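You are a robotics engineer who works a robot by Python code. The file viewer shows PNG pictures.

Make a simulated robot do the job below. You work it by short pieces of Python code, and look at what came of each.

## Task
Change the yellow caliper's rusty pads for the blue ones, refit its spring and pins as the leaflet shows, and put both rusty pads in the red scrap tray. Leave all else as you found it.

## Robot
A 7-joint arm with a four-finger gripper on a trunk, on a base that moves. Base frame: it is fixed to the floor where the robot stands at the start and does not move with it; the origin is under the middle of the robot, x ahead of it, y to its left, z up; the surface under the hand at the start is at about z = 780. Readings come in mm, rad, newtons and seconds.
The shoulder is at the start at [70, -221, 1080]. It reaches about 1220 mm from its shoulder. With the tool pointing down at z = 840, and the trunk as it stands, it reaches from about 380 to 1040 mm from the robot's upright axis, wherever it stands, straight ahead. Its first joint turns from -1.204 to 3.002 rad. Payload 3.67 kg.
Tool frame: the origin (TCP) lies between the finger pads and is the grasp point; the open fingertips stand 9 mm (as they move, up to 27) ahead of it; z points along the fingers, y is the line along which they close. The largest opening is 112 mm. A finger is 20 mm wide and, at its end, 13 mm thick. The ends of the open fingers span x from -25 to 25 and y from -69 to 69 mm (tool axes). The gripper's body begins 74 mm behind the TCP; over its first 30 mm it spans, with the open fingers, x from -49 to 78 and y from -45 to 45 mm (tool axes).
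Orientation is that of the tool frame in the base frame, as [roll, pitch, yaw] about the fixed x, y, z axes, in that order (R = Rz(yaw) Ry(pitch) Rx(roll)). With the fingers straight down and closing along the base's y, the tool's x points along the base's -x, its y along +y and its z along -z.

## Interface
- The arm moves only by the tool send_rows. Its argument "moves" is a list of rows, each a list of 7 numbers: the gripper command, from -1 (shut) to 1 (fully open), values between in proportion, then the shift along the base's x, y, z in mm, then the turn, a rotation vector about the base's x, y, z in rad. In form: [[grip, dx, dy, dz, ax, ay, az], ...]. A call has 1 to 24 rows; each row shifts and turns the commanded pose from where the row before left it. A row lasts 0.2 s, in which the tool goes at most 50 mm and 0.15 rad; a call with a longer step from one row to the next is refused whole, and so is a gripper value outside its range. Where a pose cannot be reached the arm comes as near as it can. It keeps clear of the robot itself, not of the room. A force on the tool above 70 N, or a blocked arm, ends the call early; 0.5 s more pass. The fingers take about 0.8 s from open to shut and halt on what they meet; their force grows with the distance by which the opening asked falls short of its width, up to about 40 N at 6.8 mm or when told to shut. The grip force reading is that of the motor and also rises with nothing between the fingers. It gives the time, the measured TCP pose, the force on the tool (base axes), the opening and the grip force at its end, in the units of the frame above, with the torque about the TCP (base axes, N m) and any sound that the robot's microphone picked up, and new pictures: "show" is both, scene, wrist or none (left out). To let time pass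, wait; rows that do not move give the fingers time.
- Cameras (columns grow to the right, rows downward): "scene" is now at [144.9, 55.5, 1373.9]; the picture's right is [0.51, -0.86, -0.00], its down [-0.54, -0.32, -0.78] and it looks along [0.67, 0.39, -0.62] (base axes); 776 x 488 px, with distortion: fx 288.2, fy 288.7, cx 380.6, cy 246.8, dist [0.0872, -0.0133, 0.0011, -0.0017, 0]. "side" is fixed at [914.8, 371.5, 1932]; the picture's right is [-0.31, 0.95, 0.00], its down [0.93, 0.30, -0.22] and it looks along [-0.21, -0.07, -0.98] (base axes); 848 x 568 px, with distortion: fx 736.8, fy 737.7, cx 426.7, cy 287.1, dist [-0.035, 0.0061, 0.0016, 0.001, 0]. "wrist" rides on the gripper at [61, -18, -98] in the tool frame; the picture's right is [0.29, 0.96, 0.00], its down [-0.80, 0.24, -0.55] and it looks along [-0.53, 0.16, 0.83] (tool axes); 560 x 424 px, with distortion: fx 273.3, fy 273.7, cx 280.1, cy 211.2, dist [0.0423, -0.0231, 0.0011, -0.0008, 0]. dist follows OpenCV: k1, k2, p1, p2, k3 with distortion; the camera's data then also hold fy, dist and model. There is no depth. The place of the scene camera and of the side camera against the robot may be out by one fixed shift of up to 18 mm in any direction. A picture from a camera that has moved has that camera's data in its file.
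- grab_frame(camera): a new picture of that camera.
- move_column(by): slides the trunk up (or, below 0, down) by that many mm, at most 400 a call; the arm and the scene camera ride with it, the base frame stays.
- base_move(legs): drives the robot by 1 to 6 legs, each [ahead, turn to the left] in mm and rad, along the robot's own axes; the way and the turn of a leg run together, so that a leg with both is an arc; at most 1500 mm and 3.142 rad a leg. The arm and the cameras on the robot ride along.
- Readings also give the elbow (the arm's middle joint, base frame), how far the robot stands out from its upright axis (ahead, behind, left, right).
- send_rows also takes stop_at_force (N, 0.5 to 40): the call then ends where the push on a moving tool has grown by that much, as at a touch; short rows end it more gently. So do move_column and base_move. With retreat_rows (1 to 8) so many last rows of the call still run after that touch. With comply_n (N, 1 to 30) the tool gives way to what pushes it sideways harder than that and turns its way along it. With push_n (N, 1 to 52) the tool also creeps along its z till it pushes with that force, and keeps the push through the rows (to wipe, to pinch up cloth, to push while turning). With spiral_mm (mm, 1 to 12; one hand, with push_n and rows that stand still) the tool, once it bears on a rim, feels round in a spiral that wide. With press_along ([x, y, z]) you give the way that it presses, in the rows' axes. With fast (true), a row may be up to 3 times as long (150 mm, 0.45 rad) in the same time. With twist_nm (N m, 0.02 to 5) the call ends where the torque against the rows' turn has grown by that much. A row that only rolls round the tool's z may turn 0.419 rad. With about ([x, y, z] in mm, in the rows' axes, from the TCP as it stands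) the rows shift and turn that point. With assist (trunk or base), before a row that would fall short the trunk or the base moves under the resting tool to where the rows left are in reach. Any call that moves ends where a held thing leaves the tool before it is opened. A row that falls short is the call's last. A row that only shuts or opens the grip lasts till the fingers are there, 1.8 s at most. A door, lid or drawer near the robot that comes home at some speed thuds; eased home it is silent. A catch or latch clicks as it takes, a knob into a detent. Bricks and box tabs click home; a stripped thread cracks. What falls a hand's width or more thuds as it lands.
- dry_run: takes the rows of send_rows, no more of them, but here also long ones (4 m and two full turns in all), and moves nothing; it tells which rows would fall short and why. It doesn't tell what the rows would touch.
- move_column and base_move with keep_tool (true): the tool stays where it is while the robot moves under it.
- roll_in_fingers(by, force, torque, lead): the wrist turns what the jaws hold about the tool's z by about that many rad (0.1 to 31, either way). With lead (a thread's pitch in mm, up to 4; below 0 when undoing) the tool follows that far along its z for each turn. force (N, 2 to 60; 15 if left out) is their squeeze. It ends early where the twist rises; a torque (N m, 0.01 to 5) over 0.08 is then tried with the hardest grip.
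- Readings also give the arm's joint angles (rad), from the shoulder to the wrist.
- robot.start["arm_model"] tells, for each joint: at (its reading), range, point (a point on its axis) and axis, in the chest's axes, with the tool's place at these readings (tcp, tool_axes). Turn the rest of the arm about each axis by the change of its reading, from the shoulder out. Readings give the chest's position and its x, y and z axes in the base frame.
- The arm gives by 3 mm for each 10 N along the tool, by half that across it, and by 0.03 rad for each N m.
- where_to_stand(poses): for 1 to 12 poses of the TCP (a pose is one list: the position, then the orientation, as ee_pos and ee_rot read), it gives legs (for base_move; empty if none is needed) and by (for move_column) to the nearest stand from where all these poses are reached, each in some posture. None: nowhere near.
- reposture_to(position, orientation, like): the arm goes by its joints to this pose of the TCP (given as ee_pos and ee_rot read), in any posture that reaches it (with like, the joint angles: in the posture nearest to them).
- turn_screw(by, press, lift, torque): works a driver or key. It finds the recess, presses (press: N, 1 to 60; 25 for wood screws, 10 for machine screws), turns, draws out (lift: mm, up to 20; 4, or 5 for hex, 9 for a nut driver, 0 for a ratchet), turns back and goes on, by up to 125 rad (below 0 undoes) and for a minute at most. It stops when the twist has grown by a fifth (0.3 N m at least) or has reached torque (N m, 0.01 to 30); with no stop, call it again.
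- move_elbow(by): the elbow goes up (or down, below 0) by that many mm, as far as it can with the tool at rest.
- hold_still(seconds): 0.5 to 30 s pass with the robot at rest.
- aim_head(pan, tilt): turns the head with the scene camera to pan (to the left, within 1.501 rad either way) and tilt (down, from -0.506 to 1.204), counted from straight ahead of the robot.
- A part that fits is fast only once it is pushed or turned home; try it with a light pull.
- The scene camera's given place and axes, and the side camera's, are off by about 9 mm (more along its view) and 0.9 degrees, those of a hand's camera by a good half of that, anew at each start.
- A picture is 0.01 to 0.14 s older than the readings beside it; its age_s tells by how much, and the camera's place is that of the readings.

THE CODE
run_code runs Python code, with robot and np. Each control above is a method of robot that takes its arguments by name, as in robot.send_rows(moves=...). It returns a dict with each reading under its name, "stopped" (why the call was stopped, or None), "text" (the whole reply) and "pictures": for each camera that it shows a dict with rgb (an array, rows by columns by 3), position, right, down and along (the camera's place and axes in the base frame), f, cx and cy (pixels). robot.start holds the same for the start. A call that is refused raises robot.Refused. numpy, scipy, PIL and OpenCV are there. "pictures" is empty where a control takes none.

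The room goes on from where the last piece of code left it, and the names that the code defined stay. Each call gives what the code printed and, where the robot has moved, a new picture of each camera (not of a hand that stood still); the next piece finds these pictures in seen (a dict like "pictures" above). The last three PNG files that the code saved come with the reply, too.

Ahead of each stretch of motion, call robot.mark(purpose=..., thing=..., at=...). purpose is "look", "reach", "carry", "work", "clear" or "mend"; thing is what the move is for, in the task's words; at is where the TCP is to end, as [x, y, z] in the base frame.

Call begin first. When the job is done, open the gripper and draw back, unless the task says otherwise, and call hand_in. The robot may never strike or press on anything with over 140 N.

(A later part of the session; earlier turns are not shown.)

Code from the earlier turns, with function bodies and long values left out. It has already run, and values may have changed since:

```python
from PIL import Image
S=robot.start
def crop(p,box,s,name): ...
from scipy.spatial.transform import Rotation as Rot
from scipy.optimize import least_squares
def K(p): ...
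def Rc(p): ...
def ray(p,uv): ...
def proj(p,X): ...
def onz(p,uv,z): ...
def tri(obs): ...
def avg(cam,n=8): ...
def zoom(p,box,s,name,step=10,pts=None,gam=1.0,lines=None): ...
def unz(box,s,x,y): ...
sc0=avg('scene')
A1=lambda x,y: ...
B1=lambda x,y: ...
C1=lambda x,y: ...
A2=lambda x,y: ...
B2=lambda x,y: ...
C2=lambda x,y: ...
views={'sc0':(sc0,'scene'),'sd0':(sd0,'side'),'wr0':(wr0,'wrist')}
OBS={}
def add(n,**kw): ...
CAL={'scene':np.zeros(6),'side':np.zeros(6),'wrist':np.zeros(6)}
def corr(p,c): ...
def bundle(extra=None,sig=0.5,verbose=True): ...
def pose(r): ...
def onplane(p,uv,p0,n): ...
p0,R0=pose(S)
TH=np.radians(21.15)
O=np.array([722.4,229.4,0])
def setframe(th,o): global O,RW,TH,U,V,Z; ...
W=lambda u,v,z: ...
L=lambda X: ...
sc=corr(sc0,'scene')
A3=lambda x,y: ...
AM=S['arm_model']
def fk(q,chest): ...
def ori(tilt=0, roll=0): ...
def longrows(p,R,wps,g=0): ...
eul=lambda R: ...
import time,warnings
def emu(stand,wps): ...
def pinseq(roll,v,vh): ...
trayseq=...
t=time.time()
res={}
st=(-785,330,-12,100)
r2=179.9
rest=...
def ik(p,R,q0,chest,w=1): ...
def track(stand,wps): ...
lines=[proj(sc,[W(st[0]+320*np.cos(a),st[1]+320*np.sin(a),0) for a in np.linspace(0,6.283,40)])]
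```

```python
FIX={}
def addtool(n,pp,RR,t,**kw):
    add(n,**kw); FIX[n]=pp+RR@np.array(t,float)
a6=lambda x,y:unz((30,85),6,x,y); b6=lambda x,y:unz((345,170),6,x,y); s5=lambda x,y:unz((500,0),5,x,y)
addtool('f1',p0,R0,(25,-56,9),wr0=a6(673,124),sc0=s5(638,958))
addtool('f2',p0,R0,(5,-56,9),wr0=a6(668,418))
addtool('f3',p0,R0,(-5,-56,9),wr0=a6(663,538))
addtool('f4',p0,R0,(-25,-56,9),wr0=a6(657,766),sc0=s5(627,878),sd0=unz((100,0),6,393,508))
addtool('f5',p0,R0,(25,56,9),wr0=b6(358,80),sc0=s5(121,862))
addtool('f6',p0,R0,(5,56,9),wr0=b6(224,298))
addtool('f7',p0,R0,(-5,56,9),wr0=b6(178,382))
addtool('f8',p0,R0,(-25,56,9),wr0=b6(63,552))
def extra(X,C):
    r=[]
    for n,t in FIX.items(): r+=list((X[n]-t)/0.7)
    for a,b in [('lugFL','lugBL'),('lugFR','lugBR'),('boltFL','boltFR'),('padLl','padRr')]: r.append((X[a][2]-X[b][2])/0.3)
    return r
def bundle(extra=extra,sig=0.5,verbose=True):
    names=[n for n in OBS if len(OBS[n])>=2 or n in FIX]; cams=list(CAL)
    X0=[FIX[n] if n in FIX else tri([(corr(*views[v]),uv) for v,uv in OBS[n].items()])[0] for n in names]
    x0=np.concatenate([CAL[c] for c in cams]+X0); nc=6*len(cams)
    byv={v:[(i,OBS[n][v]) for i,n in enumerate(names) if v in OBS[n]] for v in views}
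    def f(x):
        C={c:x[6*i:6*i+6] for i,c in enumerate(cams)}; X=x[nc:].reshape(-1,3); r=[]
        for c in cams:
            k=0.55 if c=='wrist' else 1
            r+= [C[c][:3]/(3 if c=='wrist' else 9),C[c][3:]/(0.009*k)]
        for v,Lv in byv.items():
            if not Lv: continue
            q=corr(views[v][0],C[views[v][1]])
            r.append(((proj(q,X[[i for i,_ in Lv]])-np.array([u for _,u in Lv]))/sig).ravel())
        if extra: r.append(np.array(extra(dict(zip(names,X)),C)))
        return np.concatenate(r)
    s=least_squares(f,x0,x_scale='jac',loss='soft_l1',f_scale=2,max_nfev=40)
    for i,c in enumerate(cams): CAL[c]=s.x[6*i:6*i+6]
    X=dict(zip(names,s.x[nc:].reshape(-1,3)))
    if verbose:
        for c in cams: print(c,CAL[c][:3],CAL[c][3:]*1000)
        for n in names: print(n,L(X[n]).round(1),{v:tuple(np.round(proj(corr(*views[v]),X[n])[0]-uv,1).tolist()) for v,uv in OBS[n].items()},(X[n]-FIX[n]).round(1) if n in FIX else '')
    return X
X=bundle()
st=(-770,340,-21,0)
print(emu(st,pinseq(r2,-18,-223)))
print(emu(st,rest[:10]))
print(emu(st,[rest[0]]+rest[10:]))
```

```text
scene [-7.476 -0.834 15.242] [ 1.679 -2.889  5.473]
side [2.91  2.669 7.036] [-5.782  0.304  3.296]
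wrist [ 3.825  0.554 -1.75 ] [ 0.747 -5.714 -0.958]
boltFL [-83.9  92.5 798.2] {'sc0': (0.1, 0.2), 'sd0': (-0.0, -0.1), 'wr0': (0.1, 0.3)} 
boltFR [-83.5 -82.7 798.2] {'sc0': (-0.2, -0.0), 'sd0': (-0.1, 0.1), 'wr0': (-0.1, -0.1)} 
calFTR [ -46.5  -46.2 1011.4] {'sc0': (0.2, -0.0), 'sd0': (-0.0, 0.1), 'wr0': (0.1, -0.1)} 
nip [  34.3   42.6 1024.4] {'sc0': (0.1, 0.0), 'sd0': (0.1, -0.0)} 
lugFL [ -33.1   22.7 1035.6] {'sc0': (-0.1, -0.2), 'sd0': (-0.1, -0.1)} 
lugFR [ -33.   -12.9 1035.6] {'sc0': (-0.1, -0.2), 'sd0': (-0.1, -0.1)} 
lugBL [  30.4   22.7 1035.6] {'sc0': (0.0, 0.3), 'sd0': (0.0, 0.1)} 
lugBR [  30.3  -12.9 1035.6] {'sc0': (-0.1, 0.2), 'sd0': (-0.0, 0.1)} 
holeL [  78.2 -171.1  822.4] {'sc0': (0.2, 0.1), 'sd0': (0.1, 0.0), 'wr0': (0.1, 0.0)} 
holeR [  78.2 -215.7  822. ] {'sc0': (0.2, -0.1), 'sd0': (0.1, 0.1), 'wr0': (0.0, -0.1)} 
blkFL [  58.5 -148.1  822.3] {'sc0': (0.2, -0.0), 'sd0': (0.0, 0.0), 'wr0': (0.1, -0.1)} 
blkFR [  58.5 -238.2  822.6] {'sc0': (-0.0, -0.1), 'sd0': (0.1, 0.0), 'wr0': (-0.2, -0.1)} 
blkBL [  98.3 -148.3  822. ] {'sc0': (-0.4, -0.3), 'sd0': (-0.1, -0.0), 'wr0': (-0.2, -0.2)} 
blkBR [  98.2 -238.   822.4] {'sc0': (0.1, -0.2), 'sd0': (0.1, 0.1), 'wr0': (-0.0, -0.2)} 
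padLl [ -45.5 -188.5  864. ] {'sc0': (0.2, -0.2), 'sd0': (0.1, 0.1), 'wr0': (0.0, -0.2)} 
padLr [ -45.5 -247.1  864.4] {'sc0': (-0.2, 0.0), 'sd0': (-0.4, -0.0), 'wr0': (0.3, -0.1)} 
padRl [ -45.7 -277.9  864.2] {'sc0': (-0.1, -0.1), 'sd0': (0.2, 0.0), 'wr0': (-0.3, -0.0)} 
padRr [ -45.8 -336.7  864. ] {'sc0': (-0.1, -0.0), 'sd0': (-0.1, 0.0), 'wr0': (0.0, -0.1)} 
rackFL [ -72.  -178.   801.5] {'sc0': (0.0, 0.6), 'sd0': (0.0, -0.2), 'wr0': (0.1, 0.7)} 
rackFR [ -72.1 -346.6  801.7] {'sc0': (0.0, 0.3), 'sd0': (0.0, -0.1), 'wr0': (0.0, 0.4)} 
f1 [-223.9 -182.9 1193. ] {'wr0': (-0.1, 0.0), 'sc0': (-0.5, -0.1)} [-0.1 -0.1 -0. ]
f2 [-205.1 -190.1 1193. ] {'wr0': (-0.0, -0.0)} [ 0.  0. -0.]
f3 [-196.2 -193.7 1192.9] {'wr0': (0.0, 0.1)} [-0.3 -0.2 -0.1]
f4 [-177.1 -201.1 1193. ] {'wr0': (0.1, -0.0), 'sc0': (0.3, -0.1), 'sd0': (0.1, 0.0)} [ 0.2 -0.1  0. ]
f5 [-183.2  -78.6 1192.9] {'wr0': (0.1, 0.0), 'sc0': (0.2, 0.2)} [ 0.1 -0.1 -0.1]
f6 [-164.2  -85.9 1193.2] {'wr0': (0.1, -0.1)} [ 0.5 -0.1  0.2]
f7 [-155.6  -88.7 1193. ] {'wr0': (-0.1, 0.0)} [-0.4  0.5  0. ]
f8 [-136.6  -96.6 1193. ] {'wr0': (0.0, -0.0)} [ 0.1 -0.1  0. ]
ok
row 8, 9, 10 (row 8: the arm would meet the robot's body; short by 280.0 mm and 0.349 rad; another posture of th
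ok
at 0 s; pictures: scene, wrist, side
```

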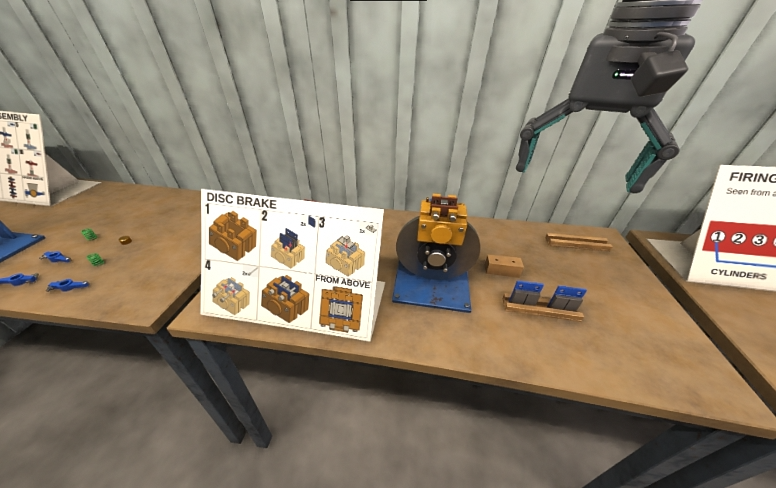

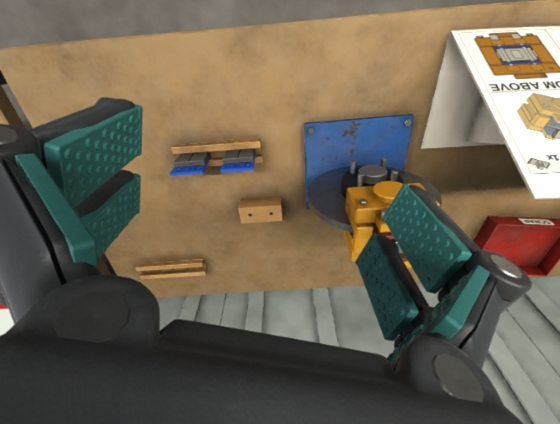

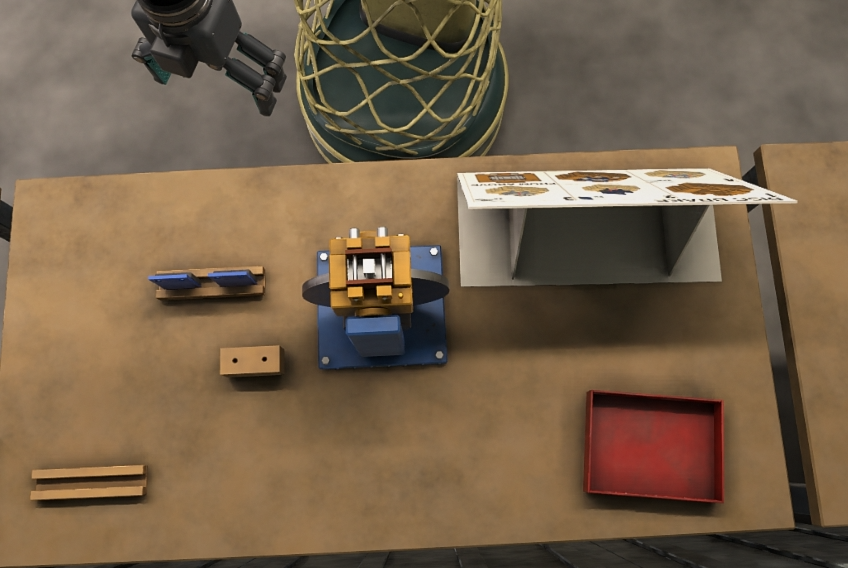

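```python
for st in [(-790,340,-12,0),(-790,340,-12,100),(-800,340,-8,120),(-790,380,-14,0),(-810,340,-8,0)]:
    print(st, '|',emu(st,pinseq(r2,-18,-223))[:70],'|',emu(st,rest[:10])[:70],'|',emu(st,[rest[0]]+rest[10:])[:70],'|',emu(st,pinseq(r2,18,-178)[:8]+rest[5:10])[:70])
```

```text
(-790, 340, -12, 0) | ok | row 8, 9, 10 (row 8: the arm would meet the robot's body; short by 223 | ok | row 11, 12, 13 (row 11: the arm would meet the robot's body; short by 
(-790, 340, -12, 100) | ok | row 8, 9, 10 (row 8: the arm would meet the robot's body; short by 209 | ok | ok
(-800, 340, -8, 120) | ok | row 8, 9, 10 (row 8: the arm would meet the robot's body; short by 169 | ok | ok
(-790, 380, -14, 0) | ok | row 8, 9, 10 (row 8: the arm would meet the robot's body; short by 192 | ok | row 11, 12, 13 (row 11: the arm would meet the robot's body; short by 
(-810, 340, -8, 0) | ok | row 8, 9, 10 (row 8: the arm would meet the robot's body; short by 187 | ok | row 2, 3, 4, 5, 6, 7, 8, 9, 10, 11, 12, 13 (row 2: joint 3, 7 at its e
at 0 s; pictures: scene, wrist, side
```

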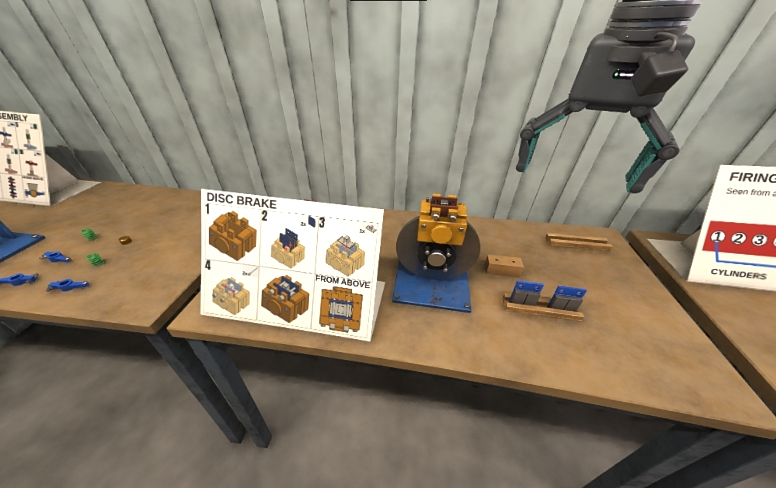

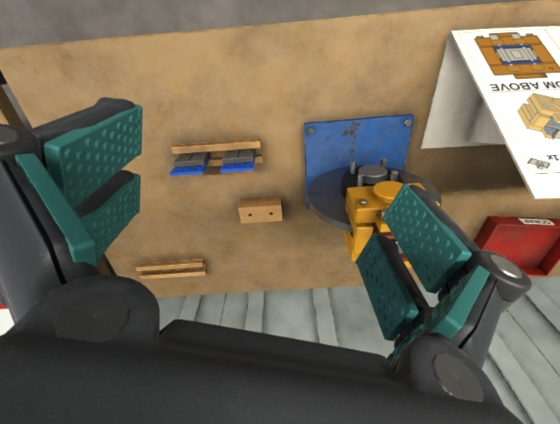

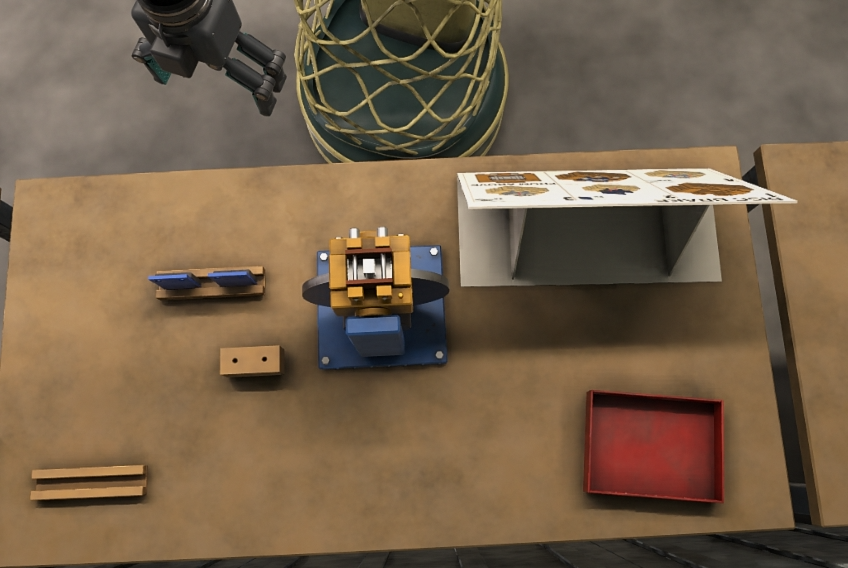

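```python
b=W(-800,340,0)[:2]; cur=np.array(S['robot x, y, heading']); d=b-cur[:2]
a1=np.arctan2(-d[1],-d[0]); hf=TH-np.radians(10)
legs=[[0,float(a1-cur[2])],[-float(np.linalg.norm(d)),0],[0,float(hf-a1)]]; print(legs)
at=np.r_[b,110]+Rot.from_euler('z',hf).apply(p0-[cur[0],cur[1],0])
robot.mark(purpose='reach',thing="yellow caliper's pins",at=at.tolist())
r=robot.base_move(legs=legs); print(r['text'])
if not r['stopped']:
    r=robot.move_column(by=110); print(r['text'])
    r=robot.aim_head(pan=-0.15,tilt=0.7); print(r['text'])
last=r
```

```text
[[0, -1.0657685012246556], [-295.82198094820825, 0], [0, 1.2593727128220233]]
clock: 7.9
ee_pos: [436.6, 419.8, 1202.7]
ee_rot: [3.14, -0.001, -2.928]
ft_force: [-0.1, -0.2, -0.4]
wrist_torque: [0.04, 0.0, 0.0]
width: 111.9
finger_force: 0.1
joint angles: [2.943, -0.04, 0.48, 1.787, -0.063, -1.161, 0.503]
elbow: [91.6, 123.1, 1581.4]
trunk travel left (down, up): [-528.0, 312.0]
robot x, y, heading: [-148.5, 259.5, 0.214]
stands out: [668.0, 280.0, 300.0, 300.0]
chest position: [-143.8, 258.3, 1079.2]
chest axes: [[0.977, 0.2133, 0.0], [-0.2133, 0.977, 0.0003], [0.0, -0.0003, 1.0]]
head pan, tilt: [0.531, 0.674]
clock: 9.8
ee_pos: [438.2, 419.6, 1311.7]
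ee_rot: [3.14, -0.001, -2.928]
ft_force: [-0.2, 0.3, 0.3]
wrist_torque: [0.01, 0.03, 0.02]
width: 111.9
finger_force: 0.0
joint angles: [2.941, -0.038, 0.48, 1.787, -0.063, -1.159, 0.503]
elbow: [95.0, 120.7, 1691.2]
trunk travel left (down, up): [-638.0, 202.0]
robot x, y, heading: [-148.6, 259.5, 0.214]
stands out: [668.0, 280.0, 300.0, 300.0]
chest position: [-144.5, 258.2, 1189.7]
chest axes: [[0.9772, 0.2124, -0.0001], [-0.2124, 0.9772, 0.0001], [0.0001, -0.0001, 1.0]]
head pan, tilt: [0.531, 0.674]
clock: 11.3
ee_pos: [438.1, 419.6, 1312.1]
ee_rot: [3.14, -0.001, -2.928]
ft_force: [-0.2, -0.4, -0.8]
wrist_torque: [-0.01, -0.04, 0.03]
width: 111.9
finger_force: 0.0
joint angles: [2.943, -0.038, 0.48, 1.787, -0.063, -1.161, 0.503]
elbow: [95.0, 120.7, 1691.2]
trunk travel left (down, up): [-638.0, 202.0]
robot x, y, heading: [-148.6, 259.5, 0.214]
stands out: [668.0, 280.0, 300.0, 300.0]
chest position: [-144.6, 258.2, 1189.7]
chest axes: [[0.9772, 0.2124, -0.0001], [-0.2124, 0.9772, 0.0001], [0.0001, -0.0001, 1.0]]
head pan, tilt: [-0.152, 0.698]
at 11 s; pictures: scene, wrist, side
```

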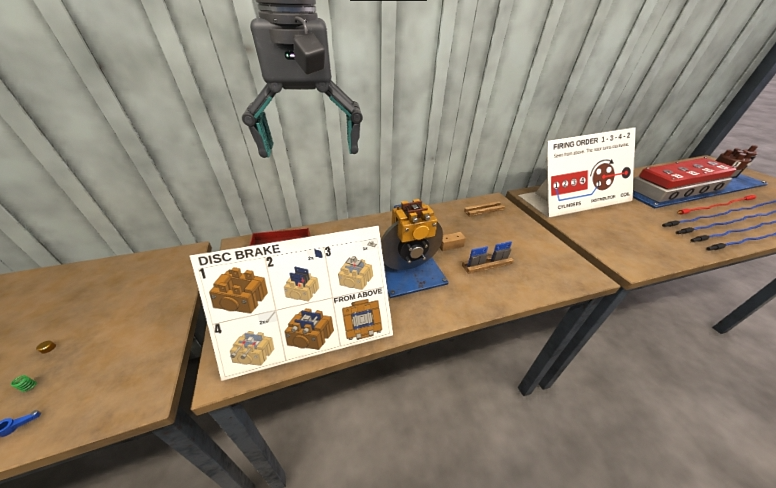

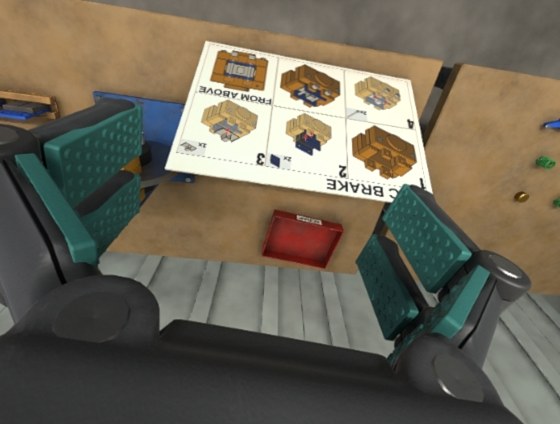

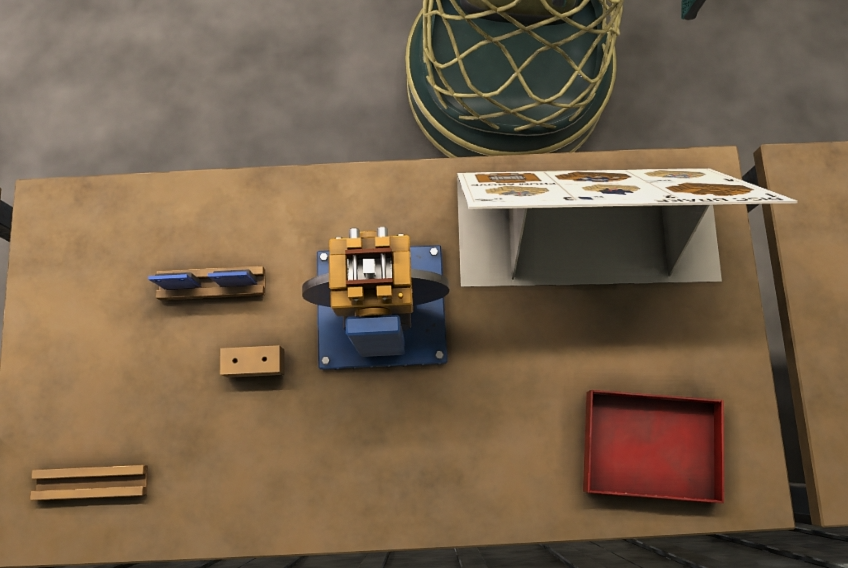

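```python
sc1=avg('scene',4); wr1=avg('wrist',4); views['sc1']=(sc1,'scene'); views['wr1']=(wr1,'wrist')
p1,R1=pose(last)
pts=np.array([X[n] for n in X if n not in FIX])
zoom(sc1,(375,190,525,305),8,'a.png',pts=proj(corr(sc1,'scene'),pts))
im=Image.fromarray(wr1['rgb']).crop((155,30,440,215)).rotate(180); im.resize((im.width*5,im.height*5),Image.LANCZOS).save('b.png')
zoom(wr1,(0,70,360,280),3.6,'c.png',step=20,pts=proj(corr(wr1,'wrist'),pts))
```

```text
at 11 s; pictures: a.png, b.png, c.png
```

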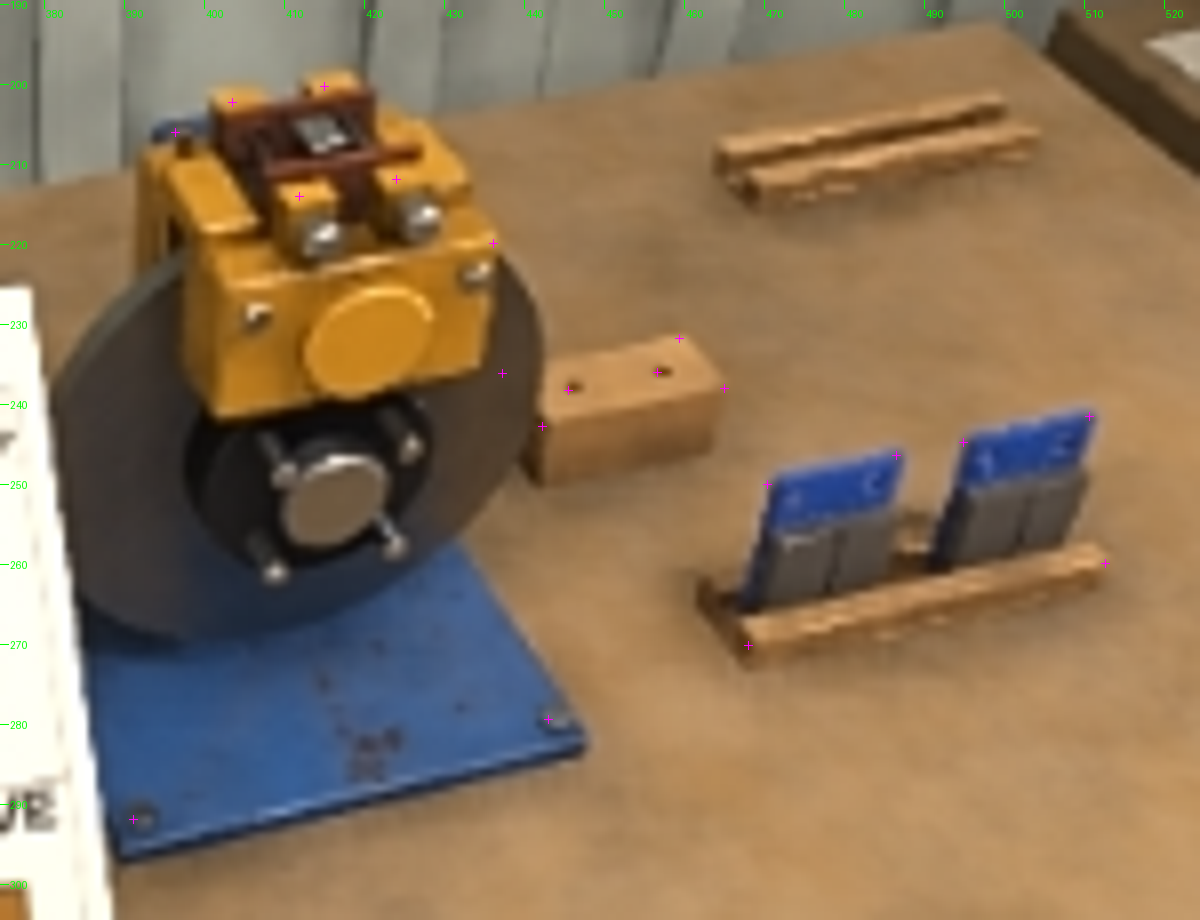

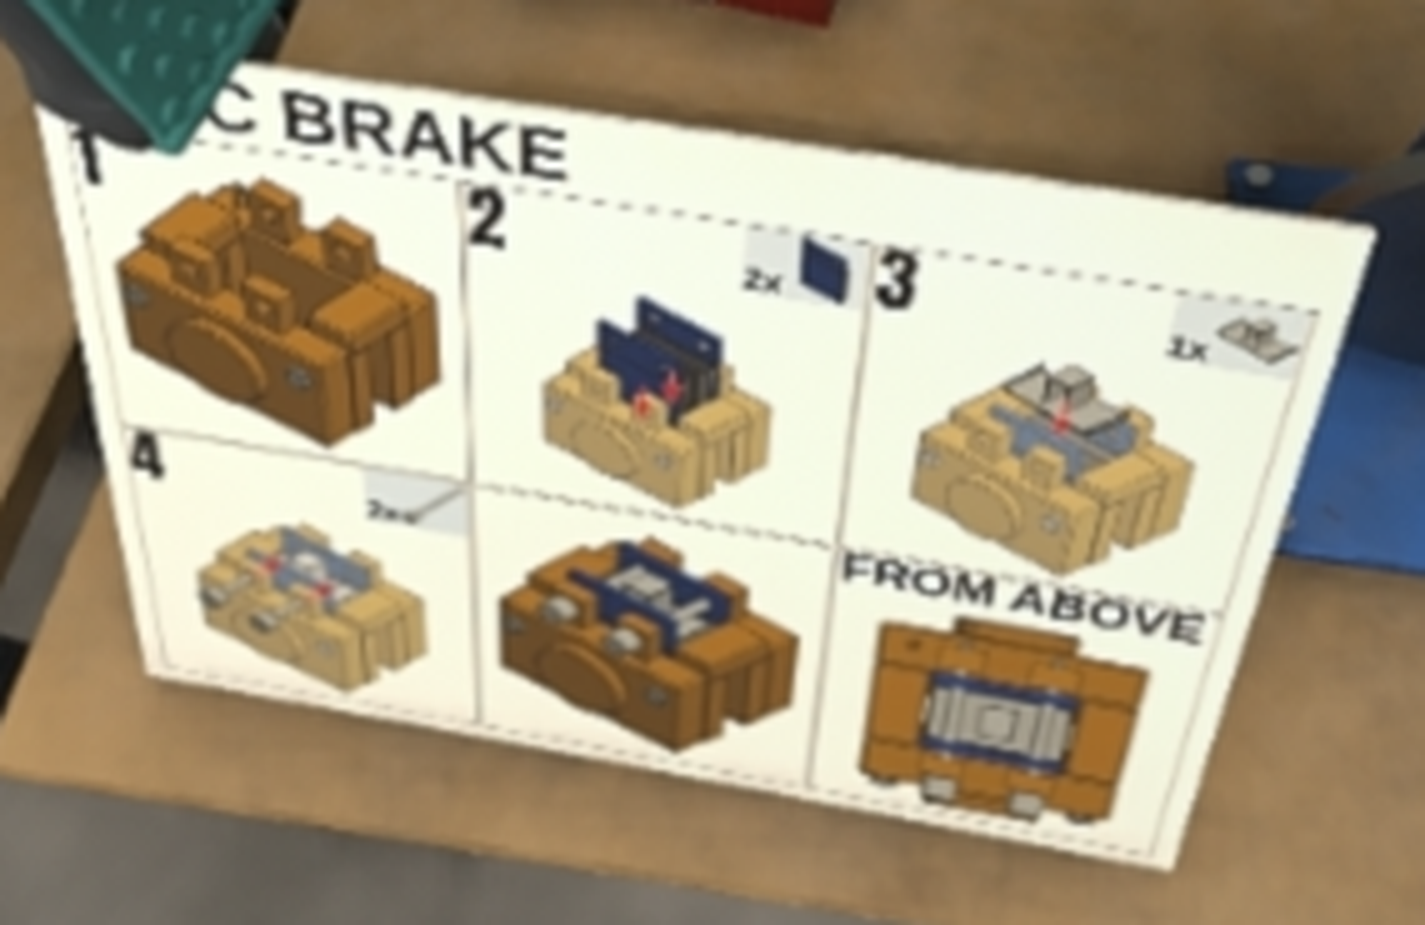

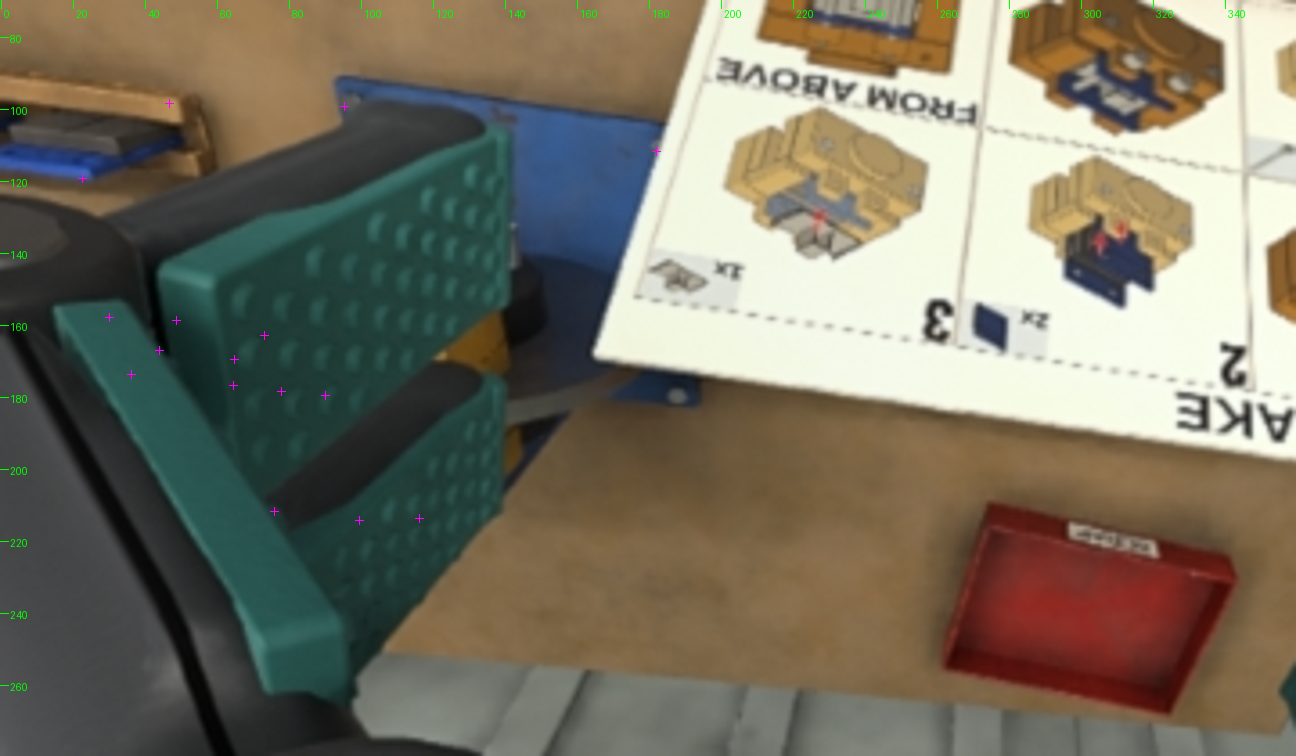

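```python
s8=lambda x,y:unz((375,190),8,x,y); w36=lambda x,y:unz((0,70),3.6,x,y)
for n,q in dict(boltFL=(141,817),boltFR=(554,717),holeL=(574,387),holeR=(663,371),blkBR=(684,336),blkFR=(727,386),padLl=(771,483),padLr=(903,452),padRl=(965,440),padRr=(1095,412),calFTR=(498,241),lugFL=(305,193),lugFR=(402,177),lugBL=(238,99),lugBR=(330,83)).items(): add(n,sc1=s8(*q))
add('boltBL',wr1=w36(678,396),sd0=B1(1011,979)); add('boltFR',wr1=w36(352,102)); add('padLl',wr1=w36(90,176))
X=bundle(verbose=False); print(CAL); 
for n in ['lugFL','lugFR','lugBL','lugBR','holeL','holeR','boltFR']: print(n,L(X[n]).round(1))
from scipy.interpolate import PchipInterpolator, CubicSpline
from scipy.spatial.transform import RotationSpline, Slerp
gw=lambda w:float(np.clip(w/56.-1,-1,1))
ST={'p':p1.copy(),'R':R1.copy(),'g':1.0}
def plan(wps,g=None,vmax=45,wmax=0.14,gspan=(0,1),ease=2,start=None,nmin=1):
    p,R=start if start else (ST['p'],ST['R'])
    Ps=np.array([p]+[w[0] for w in wps]); Rs=Rot.from_matrix([R]+[w[1] for w in wps])
    c=np.maximum(np.linalg.norm(np.diff(Ps,axis=0),axis=1)/vmax,(Rs[1:]*Rs[:-1].inv()).magnitude()/wmax)+1e-6
    t=np.r_[0,np.cumsum(c)]; tt=np.linspace(0,t[-1],600)
    fp=PchipInterpolator(t,(Ps-O)@RW); fr=Slerp(t,Rs)
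    Pd=fp(tt); Rd=fr(tt)
    s=np.r_[0,np.cumsum(np.maximum(np.linalg.norm(np.diff(Pd,axis=0),axis=1)/vmax,(Rd[1:]*Rd[:-1].inv()).magnitude()/wmax)+1e-9)]
    n=nmin
    while True:
        w=np.minimum(1,np.minimum(np.arange(1,n+1),np.arange(n,0,-1))/(ease+0.6))
        if w.sum()>=s[-1]: break
        n+=1
    ts=np.clip(np.interp(np.cumsum(w)/w.sum()*s[-1],s,tt),0,t[-1])
    g0=ST['g']; g1=g0 if g is None else g; rows=[]
    for i,x in enumerate(ts):
        q=O+RW@fp(x); Q=fr(x).as_matrix(); f=np.clip(((i+1)/n-gspan[0])/(gspan[1]-gspan[0]),0,1)
        rows.append([float(v) for v in [g0+(g1-g0)*f,*(q-p),*Rot.from_matrix(Q@R.T).as_rotvec()]]); p,R=q,Q
    return rows
def rep(r):
    p,R=pose(r)
    print('t',r['clock'],'stop',r['stopped'],'| L',L(p).round(1),'err',((p-ST['p'])@RW).round(1),'rot err mrad',(Rot.from_matrix(R@ST['R'].T).as_rotvec()@RW*1000).round(0),'F',(np.array(r['ft_force'])@RW).round(1),'T',(np.array(r['wrist_torque'])@RW).round(2),'w',r['width'],'gf',r['finger_force'],'q',r['joint angles'],'elb',L(r['elbow']).round())
    known={'stopped','text','clock','ee_pos','ee_rot','ft_force','wrist_torque','width','finger_force','joint angles','elbow','trunk travel left (down, up)','robot x, y, heading','stands out','chest position','chest axes','head pan, tilt','pictures'}
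    ex={k:v for k,v in r.items() if k not in known}
    if ex: print('   ',ex)
def send(rows,**kw):
    global last
    for i in range(0,len(rows),24):
        ch=rows[i:i+24]; r=robot.send_rows(moves=ch,**kw); last=r
        for x in ch:
            ST['p']=ST['p']+np.array(x[1:4]); ST['R']=Rot.from_rotvec(x[4:]).as_matrix()@ST['R']; ST['g']=x[0]
        rep(r)
        if r['stopped']:
            ST['p'],ST['R']=pose(r); break
    return r
def dry(rows):
    k=-(-len(rows)//24); out=[]
    for i in range(0,len(rows),k):
        ch=rows[i:i+k]; R=Rot.identity()
        for x in ch: R=Rot.from_rotvec(x[4:])*R
        out.append([ch[-1][0],*np.sum([x[1:4] for x in ch],0).tolist(),*R.as_rotvec().tolist()])
    return robot.dry_run(moves=out)['text']
def go(wps,g=None,check=True,kw={},**k):
    rows=plan(wps,g,**k)
    if check:
        t=dry(rows)
        if not t.startswith('every row'): print('DRY',t); return None
    return send(rows,**kw)
wa=[(W(-165,120,1215),ori(25,80)),(W(-135,10,1115),ori(52,160))]; wb=[(W(-122,-10,1045),ori(76,175)),(W(-103,-13,1011),ori(90,180))]
ra=plan(wa,gw(30)); rb=plan(wb,start=wa[-1]); print(len(ra),len(rb))
rc=plan([(W(-68,-13,1011),ori(90,180)),(W(-165,-13,1011),ori(90,180)),(W(-80,-170,1050),ori(45,180)),(W(64,-216,960),ori(0,180)),(W(64,-216,895),ori(0,180))],start=wb[-1])
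print(dry(ra+rb+rc))
```

```text
{'scene': array([-7.394, -1.482, 11.251,  0.007,  0.001,  0.009]), 'side': array([ 7.48 ,  2.384,  3.28 , -0.005,  0.003,  0.008]), 'wrist': array([ 3.809,  0.954, -1.964, -0.003, -0.006,  0.004])}
lugFL [ -33.5   24.1 1033.4]
lugFR [ -33.3  -11.7 1033.3]
lugBL [  30.2   24.5 1033.4]
lugBR [  30.3  -11.4 1033.4]
holeL [  79.3 -171.1  817.7]
holeR [  79.5 -216.1  817.2]
boltFR [-84.2 -82.7 793.4]
22 8
every row is in reach
at 11 s; pictures: scene, wrist, side
```

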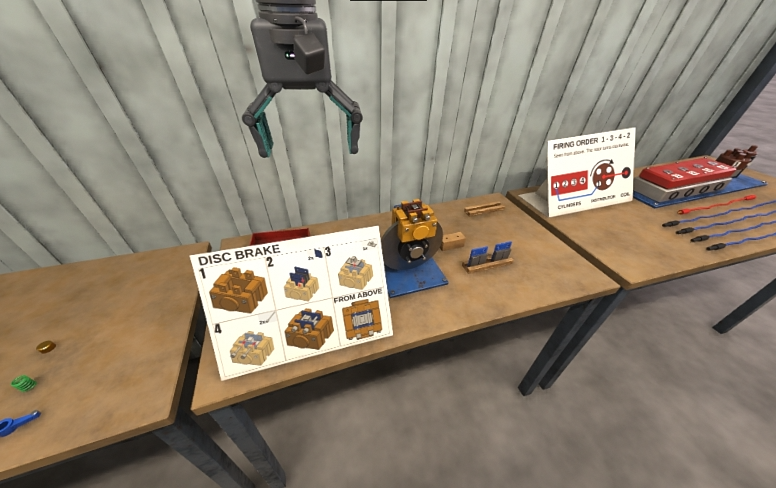

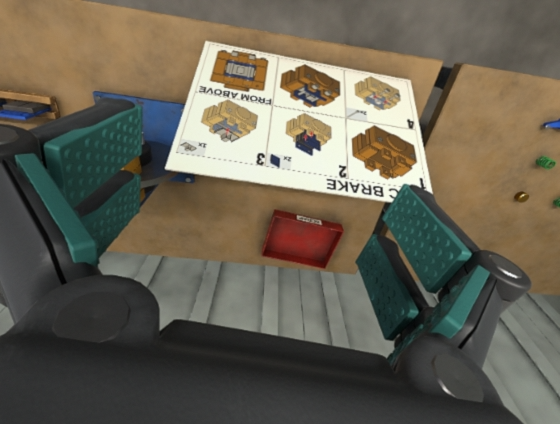

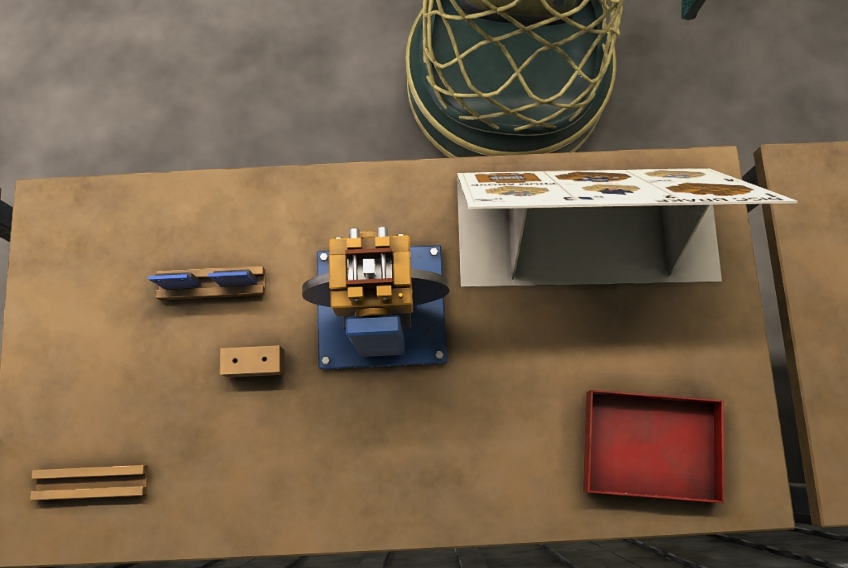

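```python
def oriy(tilt,yaw=0,roll=0): return Rot.from_euler('z',np.radians(yaw)).as_matrix()@ori(tilt,roll)
def seqA(m1,m2):
    z=1039
    mid=(W(-80,-160,1060),oriy(45,*m2))
    return [(W(-160,80,1170),oriy(45,*m1)),(W(-103,-12,z),ori(90)),(W(-68,-12,z),ori(90)),(W(-165,-12,z),ori(90)),mid,(W(94,-216,940),ori(0)),(W(94,-216,895),ori(0)),mid,(W(-103,24,z),ori(90)),(W(-68,24,z),ori(90)),(W(-165,24,z),ori(90)),mid,(W(94,-171,940),ori(0)),(W(94,-171,895),ori(0)),(W(0,0,1100),ori(27))]
for m1 in [(0,0),(-20,0),(20,0),(0,30),(0,-30)]:
    for m2 in [(0,0),(-25,0),(20,0),(0,30),(0,-30)]:
        t=robot.dry_run(moves=longrows(ST['p'],ST['R'],seqA(m1,m2)))['text']; print(m1,m2,t[:130])
```

```text
(0, 0) (0, 0) would fall short: row 2, 3, 4, 5, 9, 10, 11, 12 (row 2: joint 5 at its end (1 is at the shoulder); short by 72.0 mm and 0.332 rad;
(0, 0) (-25, 0) would fall short: row 2, 3, 4, 5, 9, 10, 11, 12 (row 2: joint 5 at its end (1 is at the shoulder); short by 72.0 mm and 0.332 rad;
(0, 0) (20, 0) would fall short: row 2, 3, 4, 5, 9, 10, 11, 12 (row 2: joint 5 at its end (1 is at the shoulder); short by 72.0 mm and 0.332 rad;
(0, 0) (0, 30) would fall short: row 2, 3, 4, 5, 9, 10, 11, 12 (row 2: joint 5 at its end (1 is at the shoulder); short by 72.0 mm and 0.332 rad;
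(0, 0) (0, -30) would fall short: row 2, 3, 4, 5, 9, 10, 11, 12 (row 2: joint 5 at its end (1 is at the shoulder); short by 72.0 mm and 0.332 rad;
(-20, 0) (0, 0) would fall short: row 2, 3, 4, 5, 9, 10, 11, 12 (row 2: joint 5 at its end (1 is at the shoulder); short by 73.0 mm and 0.367 rad;
(-20, 0) (-25, 0) would fall short: row 2, 3, 4, 5, 9, 10, 11, 12 (row 2: joint 5 at its end (1 is at the shoulder); short by 73.0 mm and 0.367 rad;
(-20, 0) (20, 0) would fall short: row 2, 3, 4, 5, 9, 10, 11, 12 (row 2: joint 5 at its end (1 is at the shoulder); short by 73.0 mm and 0.367 rad;
(-20, 0) (0, 30) would fall short: row 2, 3, 4, 5, 9, 10, 11, 12 (row 2: joint 5 at its end (1 is at the shoulder); short by 73.0 mm and 0.367 rad;
(-20, 0) (0, -30) would fall short: row 2, 3, 4, 5, 9, 10, 11, 12 (row 2: joint 5 at its end (1 is at the shoulder); short by 73.0 mm and 0.367 rad;
(20, 0) (0, 0) every row is in reach
(20, 0) (-25, 0) every row is in reach
(20, 0) (20, 0) every row is in reach
(20, 0) (0, 30) every row is in reach
(20, 0) (0, -30) every row is in reach
(0, 30) (0, 0) would fall short: row 2, 3, 4, 5, 9, 10, 11, 12 (row 2: joint 5 at its end (1 is at the shoulder); short by 77.0 mm and 0.419 rad;
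(0, 30) (-25, 0) would fall short: row 2, 3, 4, 5, 9, 10, 11, 12 (row 2: joint 5 at its end (1 is at the shoulder); short by 77.0 mm and 0.419 rad;
(0, 30) (20, 0) would fall short: row 2, 3, 4, 5, 9, 10, 11, 12 (row 2: joint 5 at its end (1 is at the shoulder); short by 77.0 mm and 0.419 rad;
(0, 30) (0, 30) would fall short: row 2, 3, 4, 5, 9, 10, 11, 12 (row 2: joint 5 at its end (1 is at the shoulder); short by 77.0 mm and 0.419 rad;
(0, 30) (0, -30) would fall short: row 2, 3, 4, 5, 9, 10, 11, 12 (row 2: joint 5 at its end (1 is at the shoulder); short by 77.0 mm and 0.419 rad;
(0, -30) (0, 0) would fall short: row 2, 3, 4, 5, 9, 10, 11, 12 (row 2: joint 5 at its end (1 is at the shoulder); short by 69.0 mm and 0.384 rad;
(0, -30) (-25, 0) would fall short: row 2, 3, 4, 5, 9, 10, 11, 12 (row 2: joint 5 at its end (1 is at the shoulder); short by 69.0 mm and 0.384 rad;
(0, -30) (20, 0) would fall short: row 2, 3, 4, 5, 9, 10, 11, 12 (row 2: joint 5 at its end (1 is at the shoulder); short by 69.0 mm and 0.384 rad;
(0, -30) (0, 30) would fall short: row 2, 3, 4, 5, 9, 10, 11, 12 (row 2: joint 5 at its end (1 is at the shoulder); short by 69.0 mm and 0.384 rad;
(0, -30) (0, -30) would fall short: row 2, 3, 4, 5, 9, 10, 11, 12 (row 2: joint 5 at its end (1 is at the shoulder); short by 69.0 mm and 0.384 rad;
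at 11 s; pictures: scene, wrist, side
```

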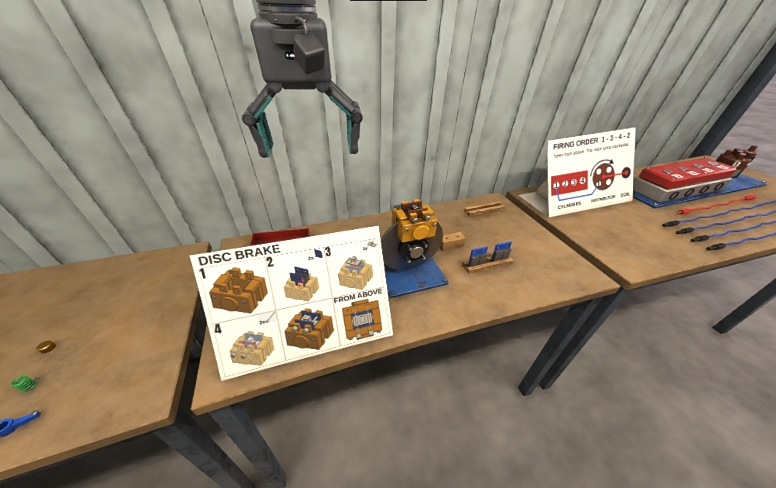

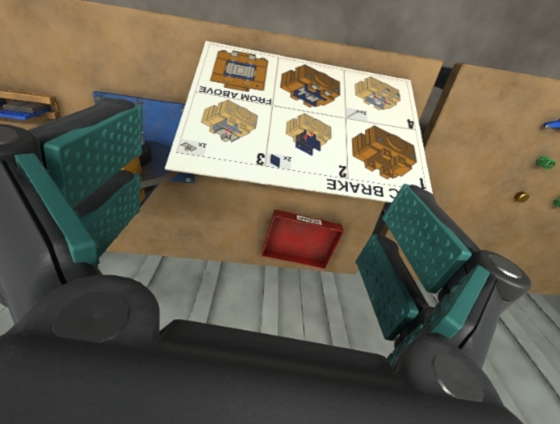

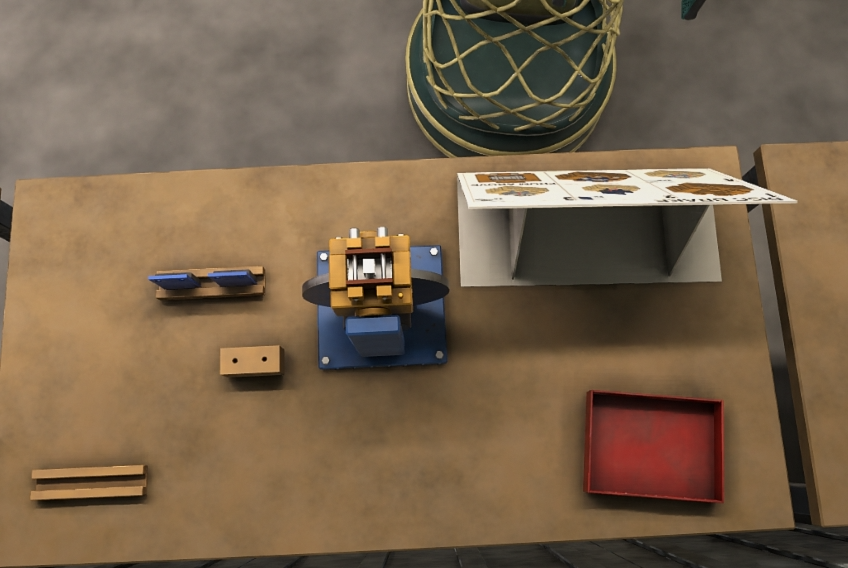

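```python
wa=[(W(-140,45,1135),oriy(48,15))]; wb=[(W(-103,-12,1039),ori(90))]
ra=plan(wa,gw(60)); rb=plan(wb,start=wa[-1]); rc=longrows(*wb[-1],seqA((0,0),(0,0))[2:7])
t=robot.dry_run(moves=longrows(ST['p'],ST['R'],wa+seqA((0,0),(0,0))[1:]))['text']; t2=dry(ra+rb); print(len(ra),len(rb),t,t2)
if t.startswith('every') and t2.startswith('every'):
    robot.mark(purpose='reach',thing="right pin",at=W(-68,-12,1039).tolist())
    send(ra); wr2=avg('wrist',4); views['wr2']=(wr2,'wrist'); TP={'wr2':pose(last)}
    zoom(wr2,(0,0,560,424),2.2,'a.png',step=50,pts=proj(corr(wr2,'wrist'),np.array([X[n] for n in X if n not in FIX])))
```

```text
9 8 every row is in reach every row is in reach
t 13.6 stop None | L [-141.9   44.9 1135. ] err [-1.9 -0.1  0. ] rot err mrad [-7.  2. -2.] F [-0.3 -0.7  0.4] T [-0.    0.02 -0.04] w 60.3 gf 0.0 q [2.833, 0.248, 0.056, 2.279, -0.621, 0.229, 0.124] elb [-599.  -43. 1661.]
    {"joints allow a turn about the tool's z of": [5.061, -1.92]}
at 14 s; pictures: scene, wrist, side, a.png
```

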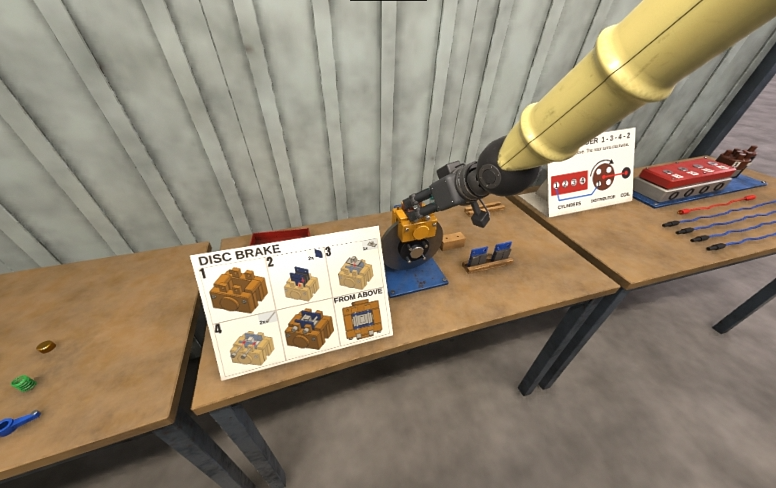

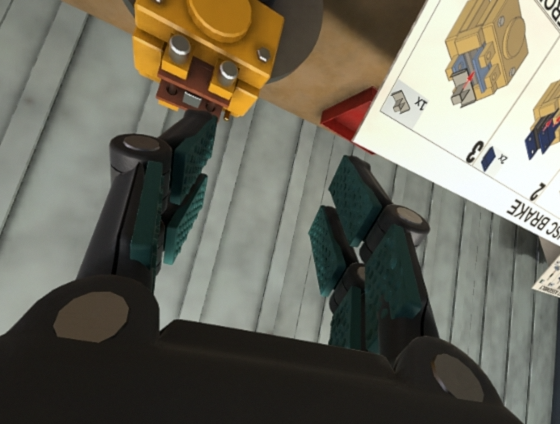

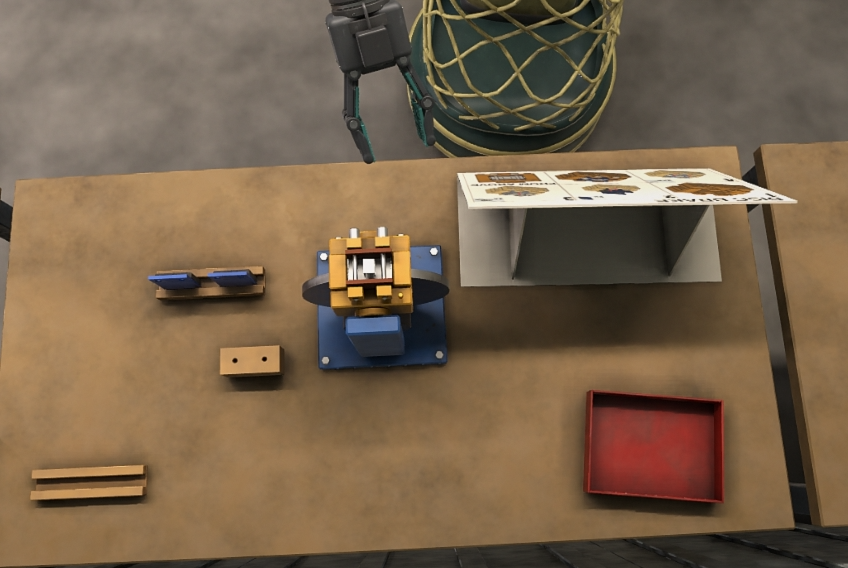

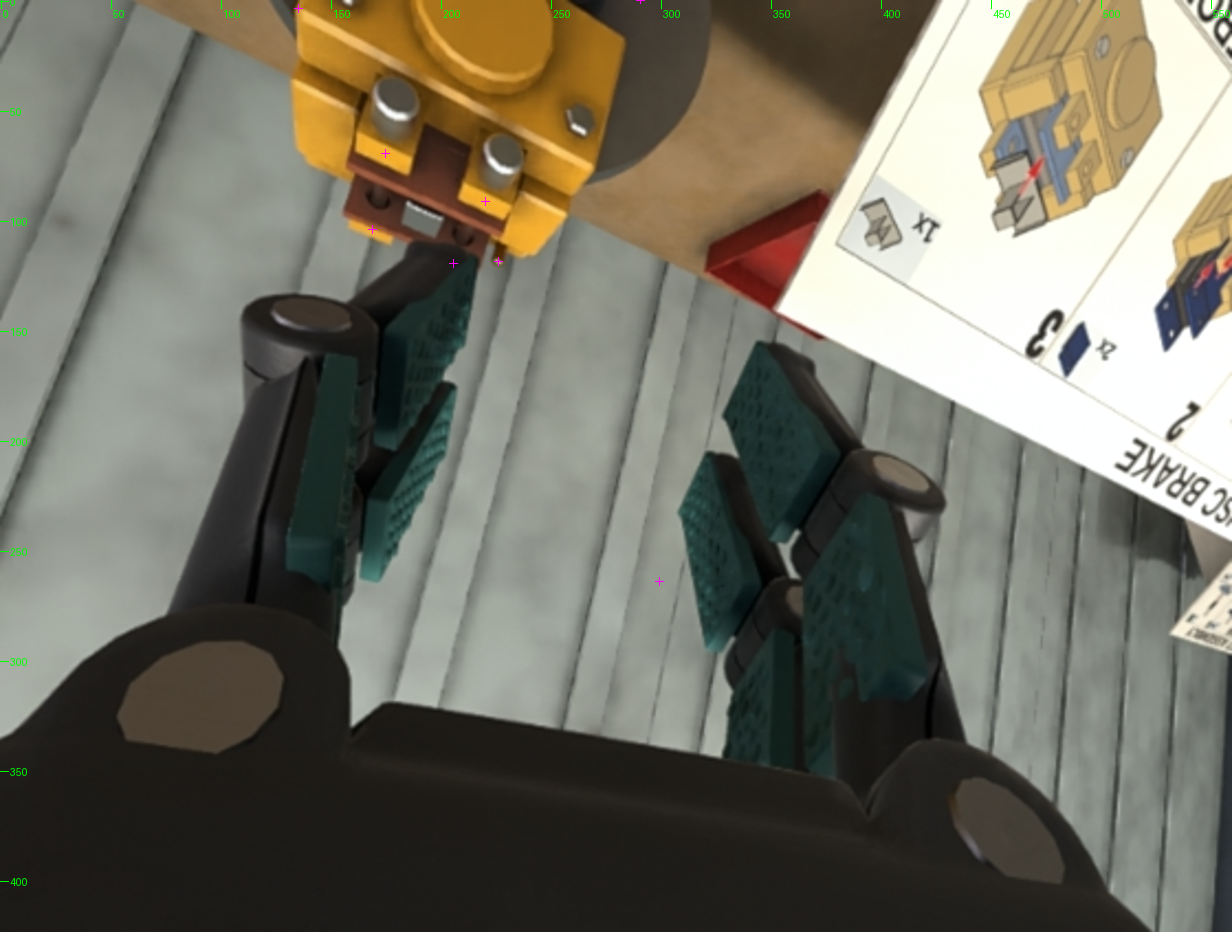

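```python
sd2=avg('side',3); views['sd2']=(sd2,'side')
go([(W(-100,-11.7,1039),ori(90))],gw(27))
def snap(n,cams=('wrist','side')):
    for c in cams:
        k={'wrist':'wr','side':'sd','scene':'sc'}[c]+str(n); globals()[k]=avg(c,4); views[k]=(globals()[k],c); TP[k]=pose(last)
snap(3)
zoom(wr2,(125,0,295,135),7,'a.png',gam=0.8)
zoom(wr3,(170,20,410,220),5,'b.png',gam=0.7)
zoom(sd3,(315,160,425,310),8,'c.png',gam=0.8)
```

```text
t 15.7 stop None | L [-100.9  -11.  1040.6] err [-0.9  0.7  1.6] rot err mrad [-5.  4. -0.] F [-0.3  0.3 -0.2] T [ 0.02  0.02 -0.05] w 27.3 gf 0.1 q [2.335, 0.208, -0.01, 2.29, -0.307, 1.494, -0.124] elb [-393.  -53. 1516.]
    {"joints allow a turn about the tool's z of": [4.363, -1.222]}
at 16 s; pictures: scene, wrist, side, a.png, b.png, c.png
```

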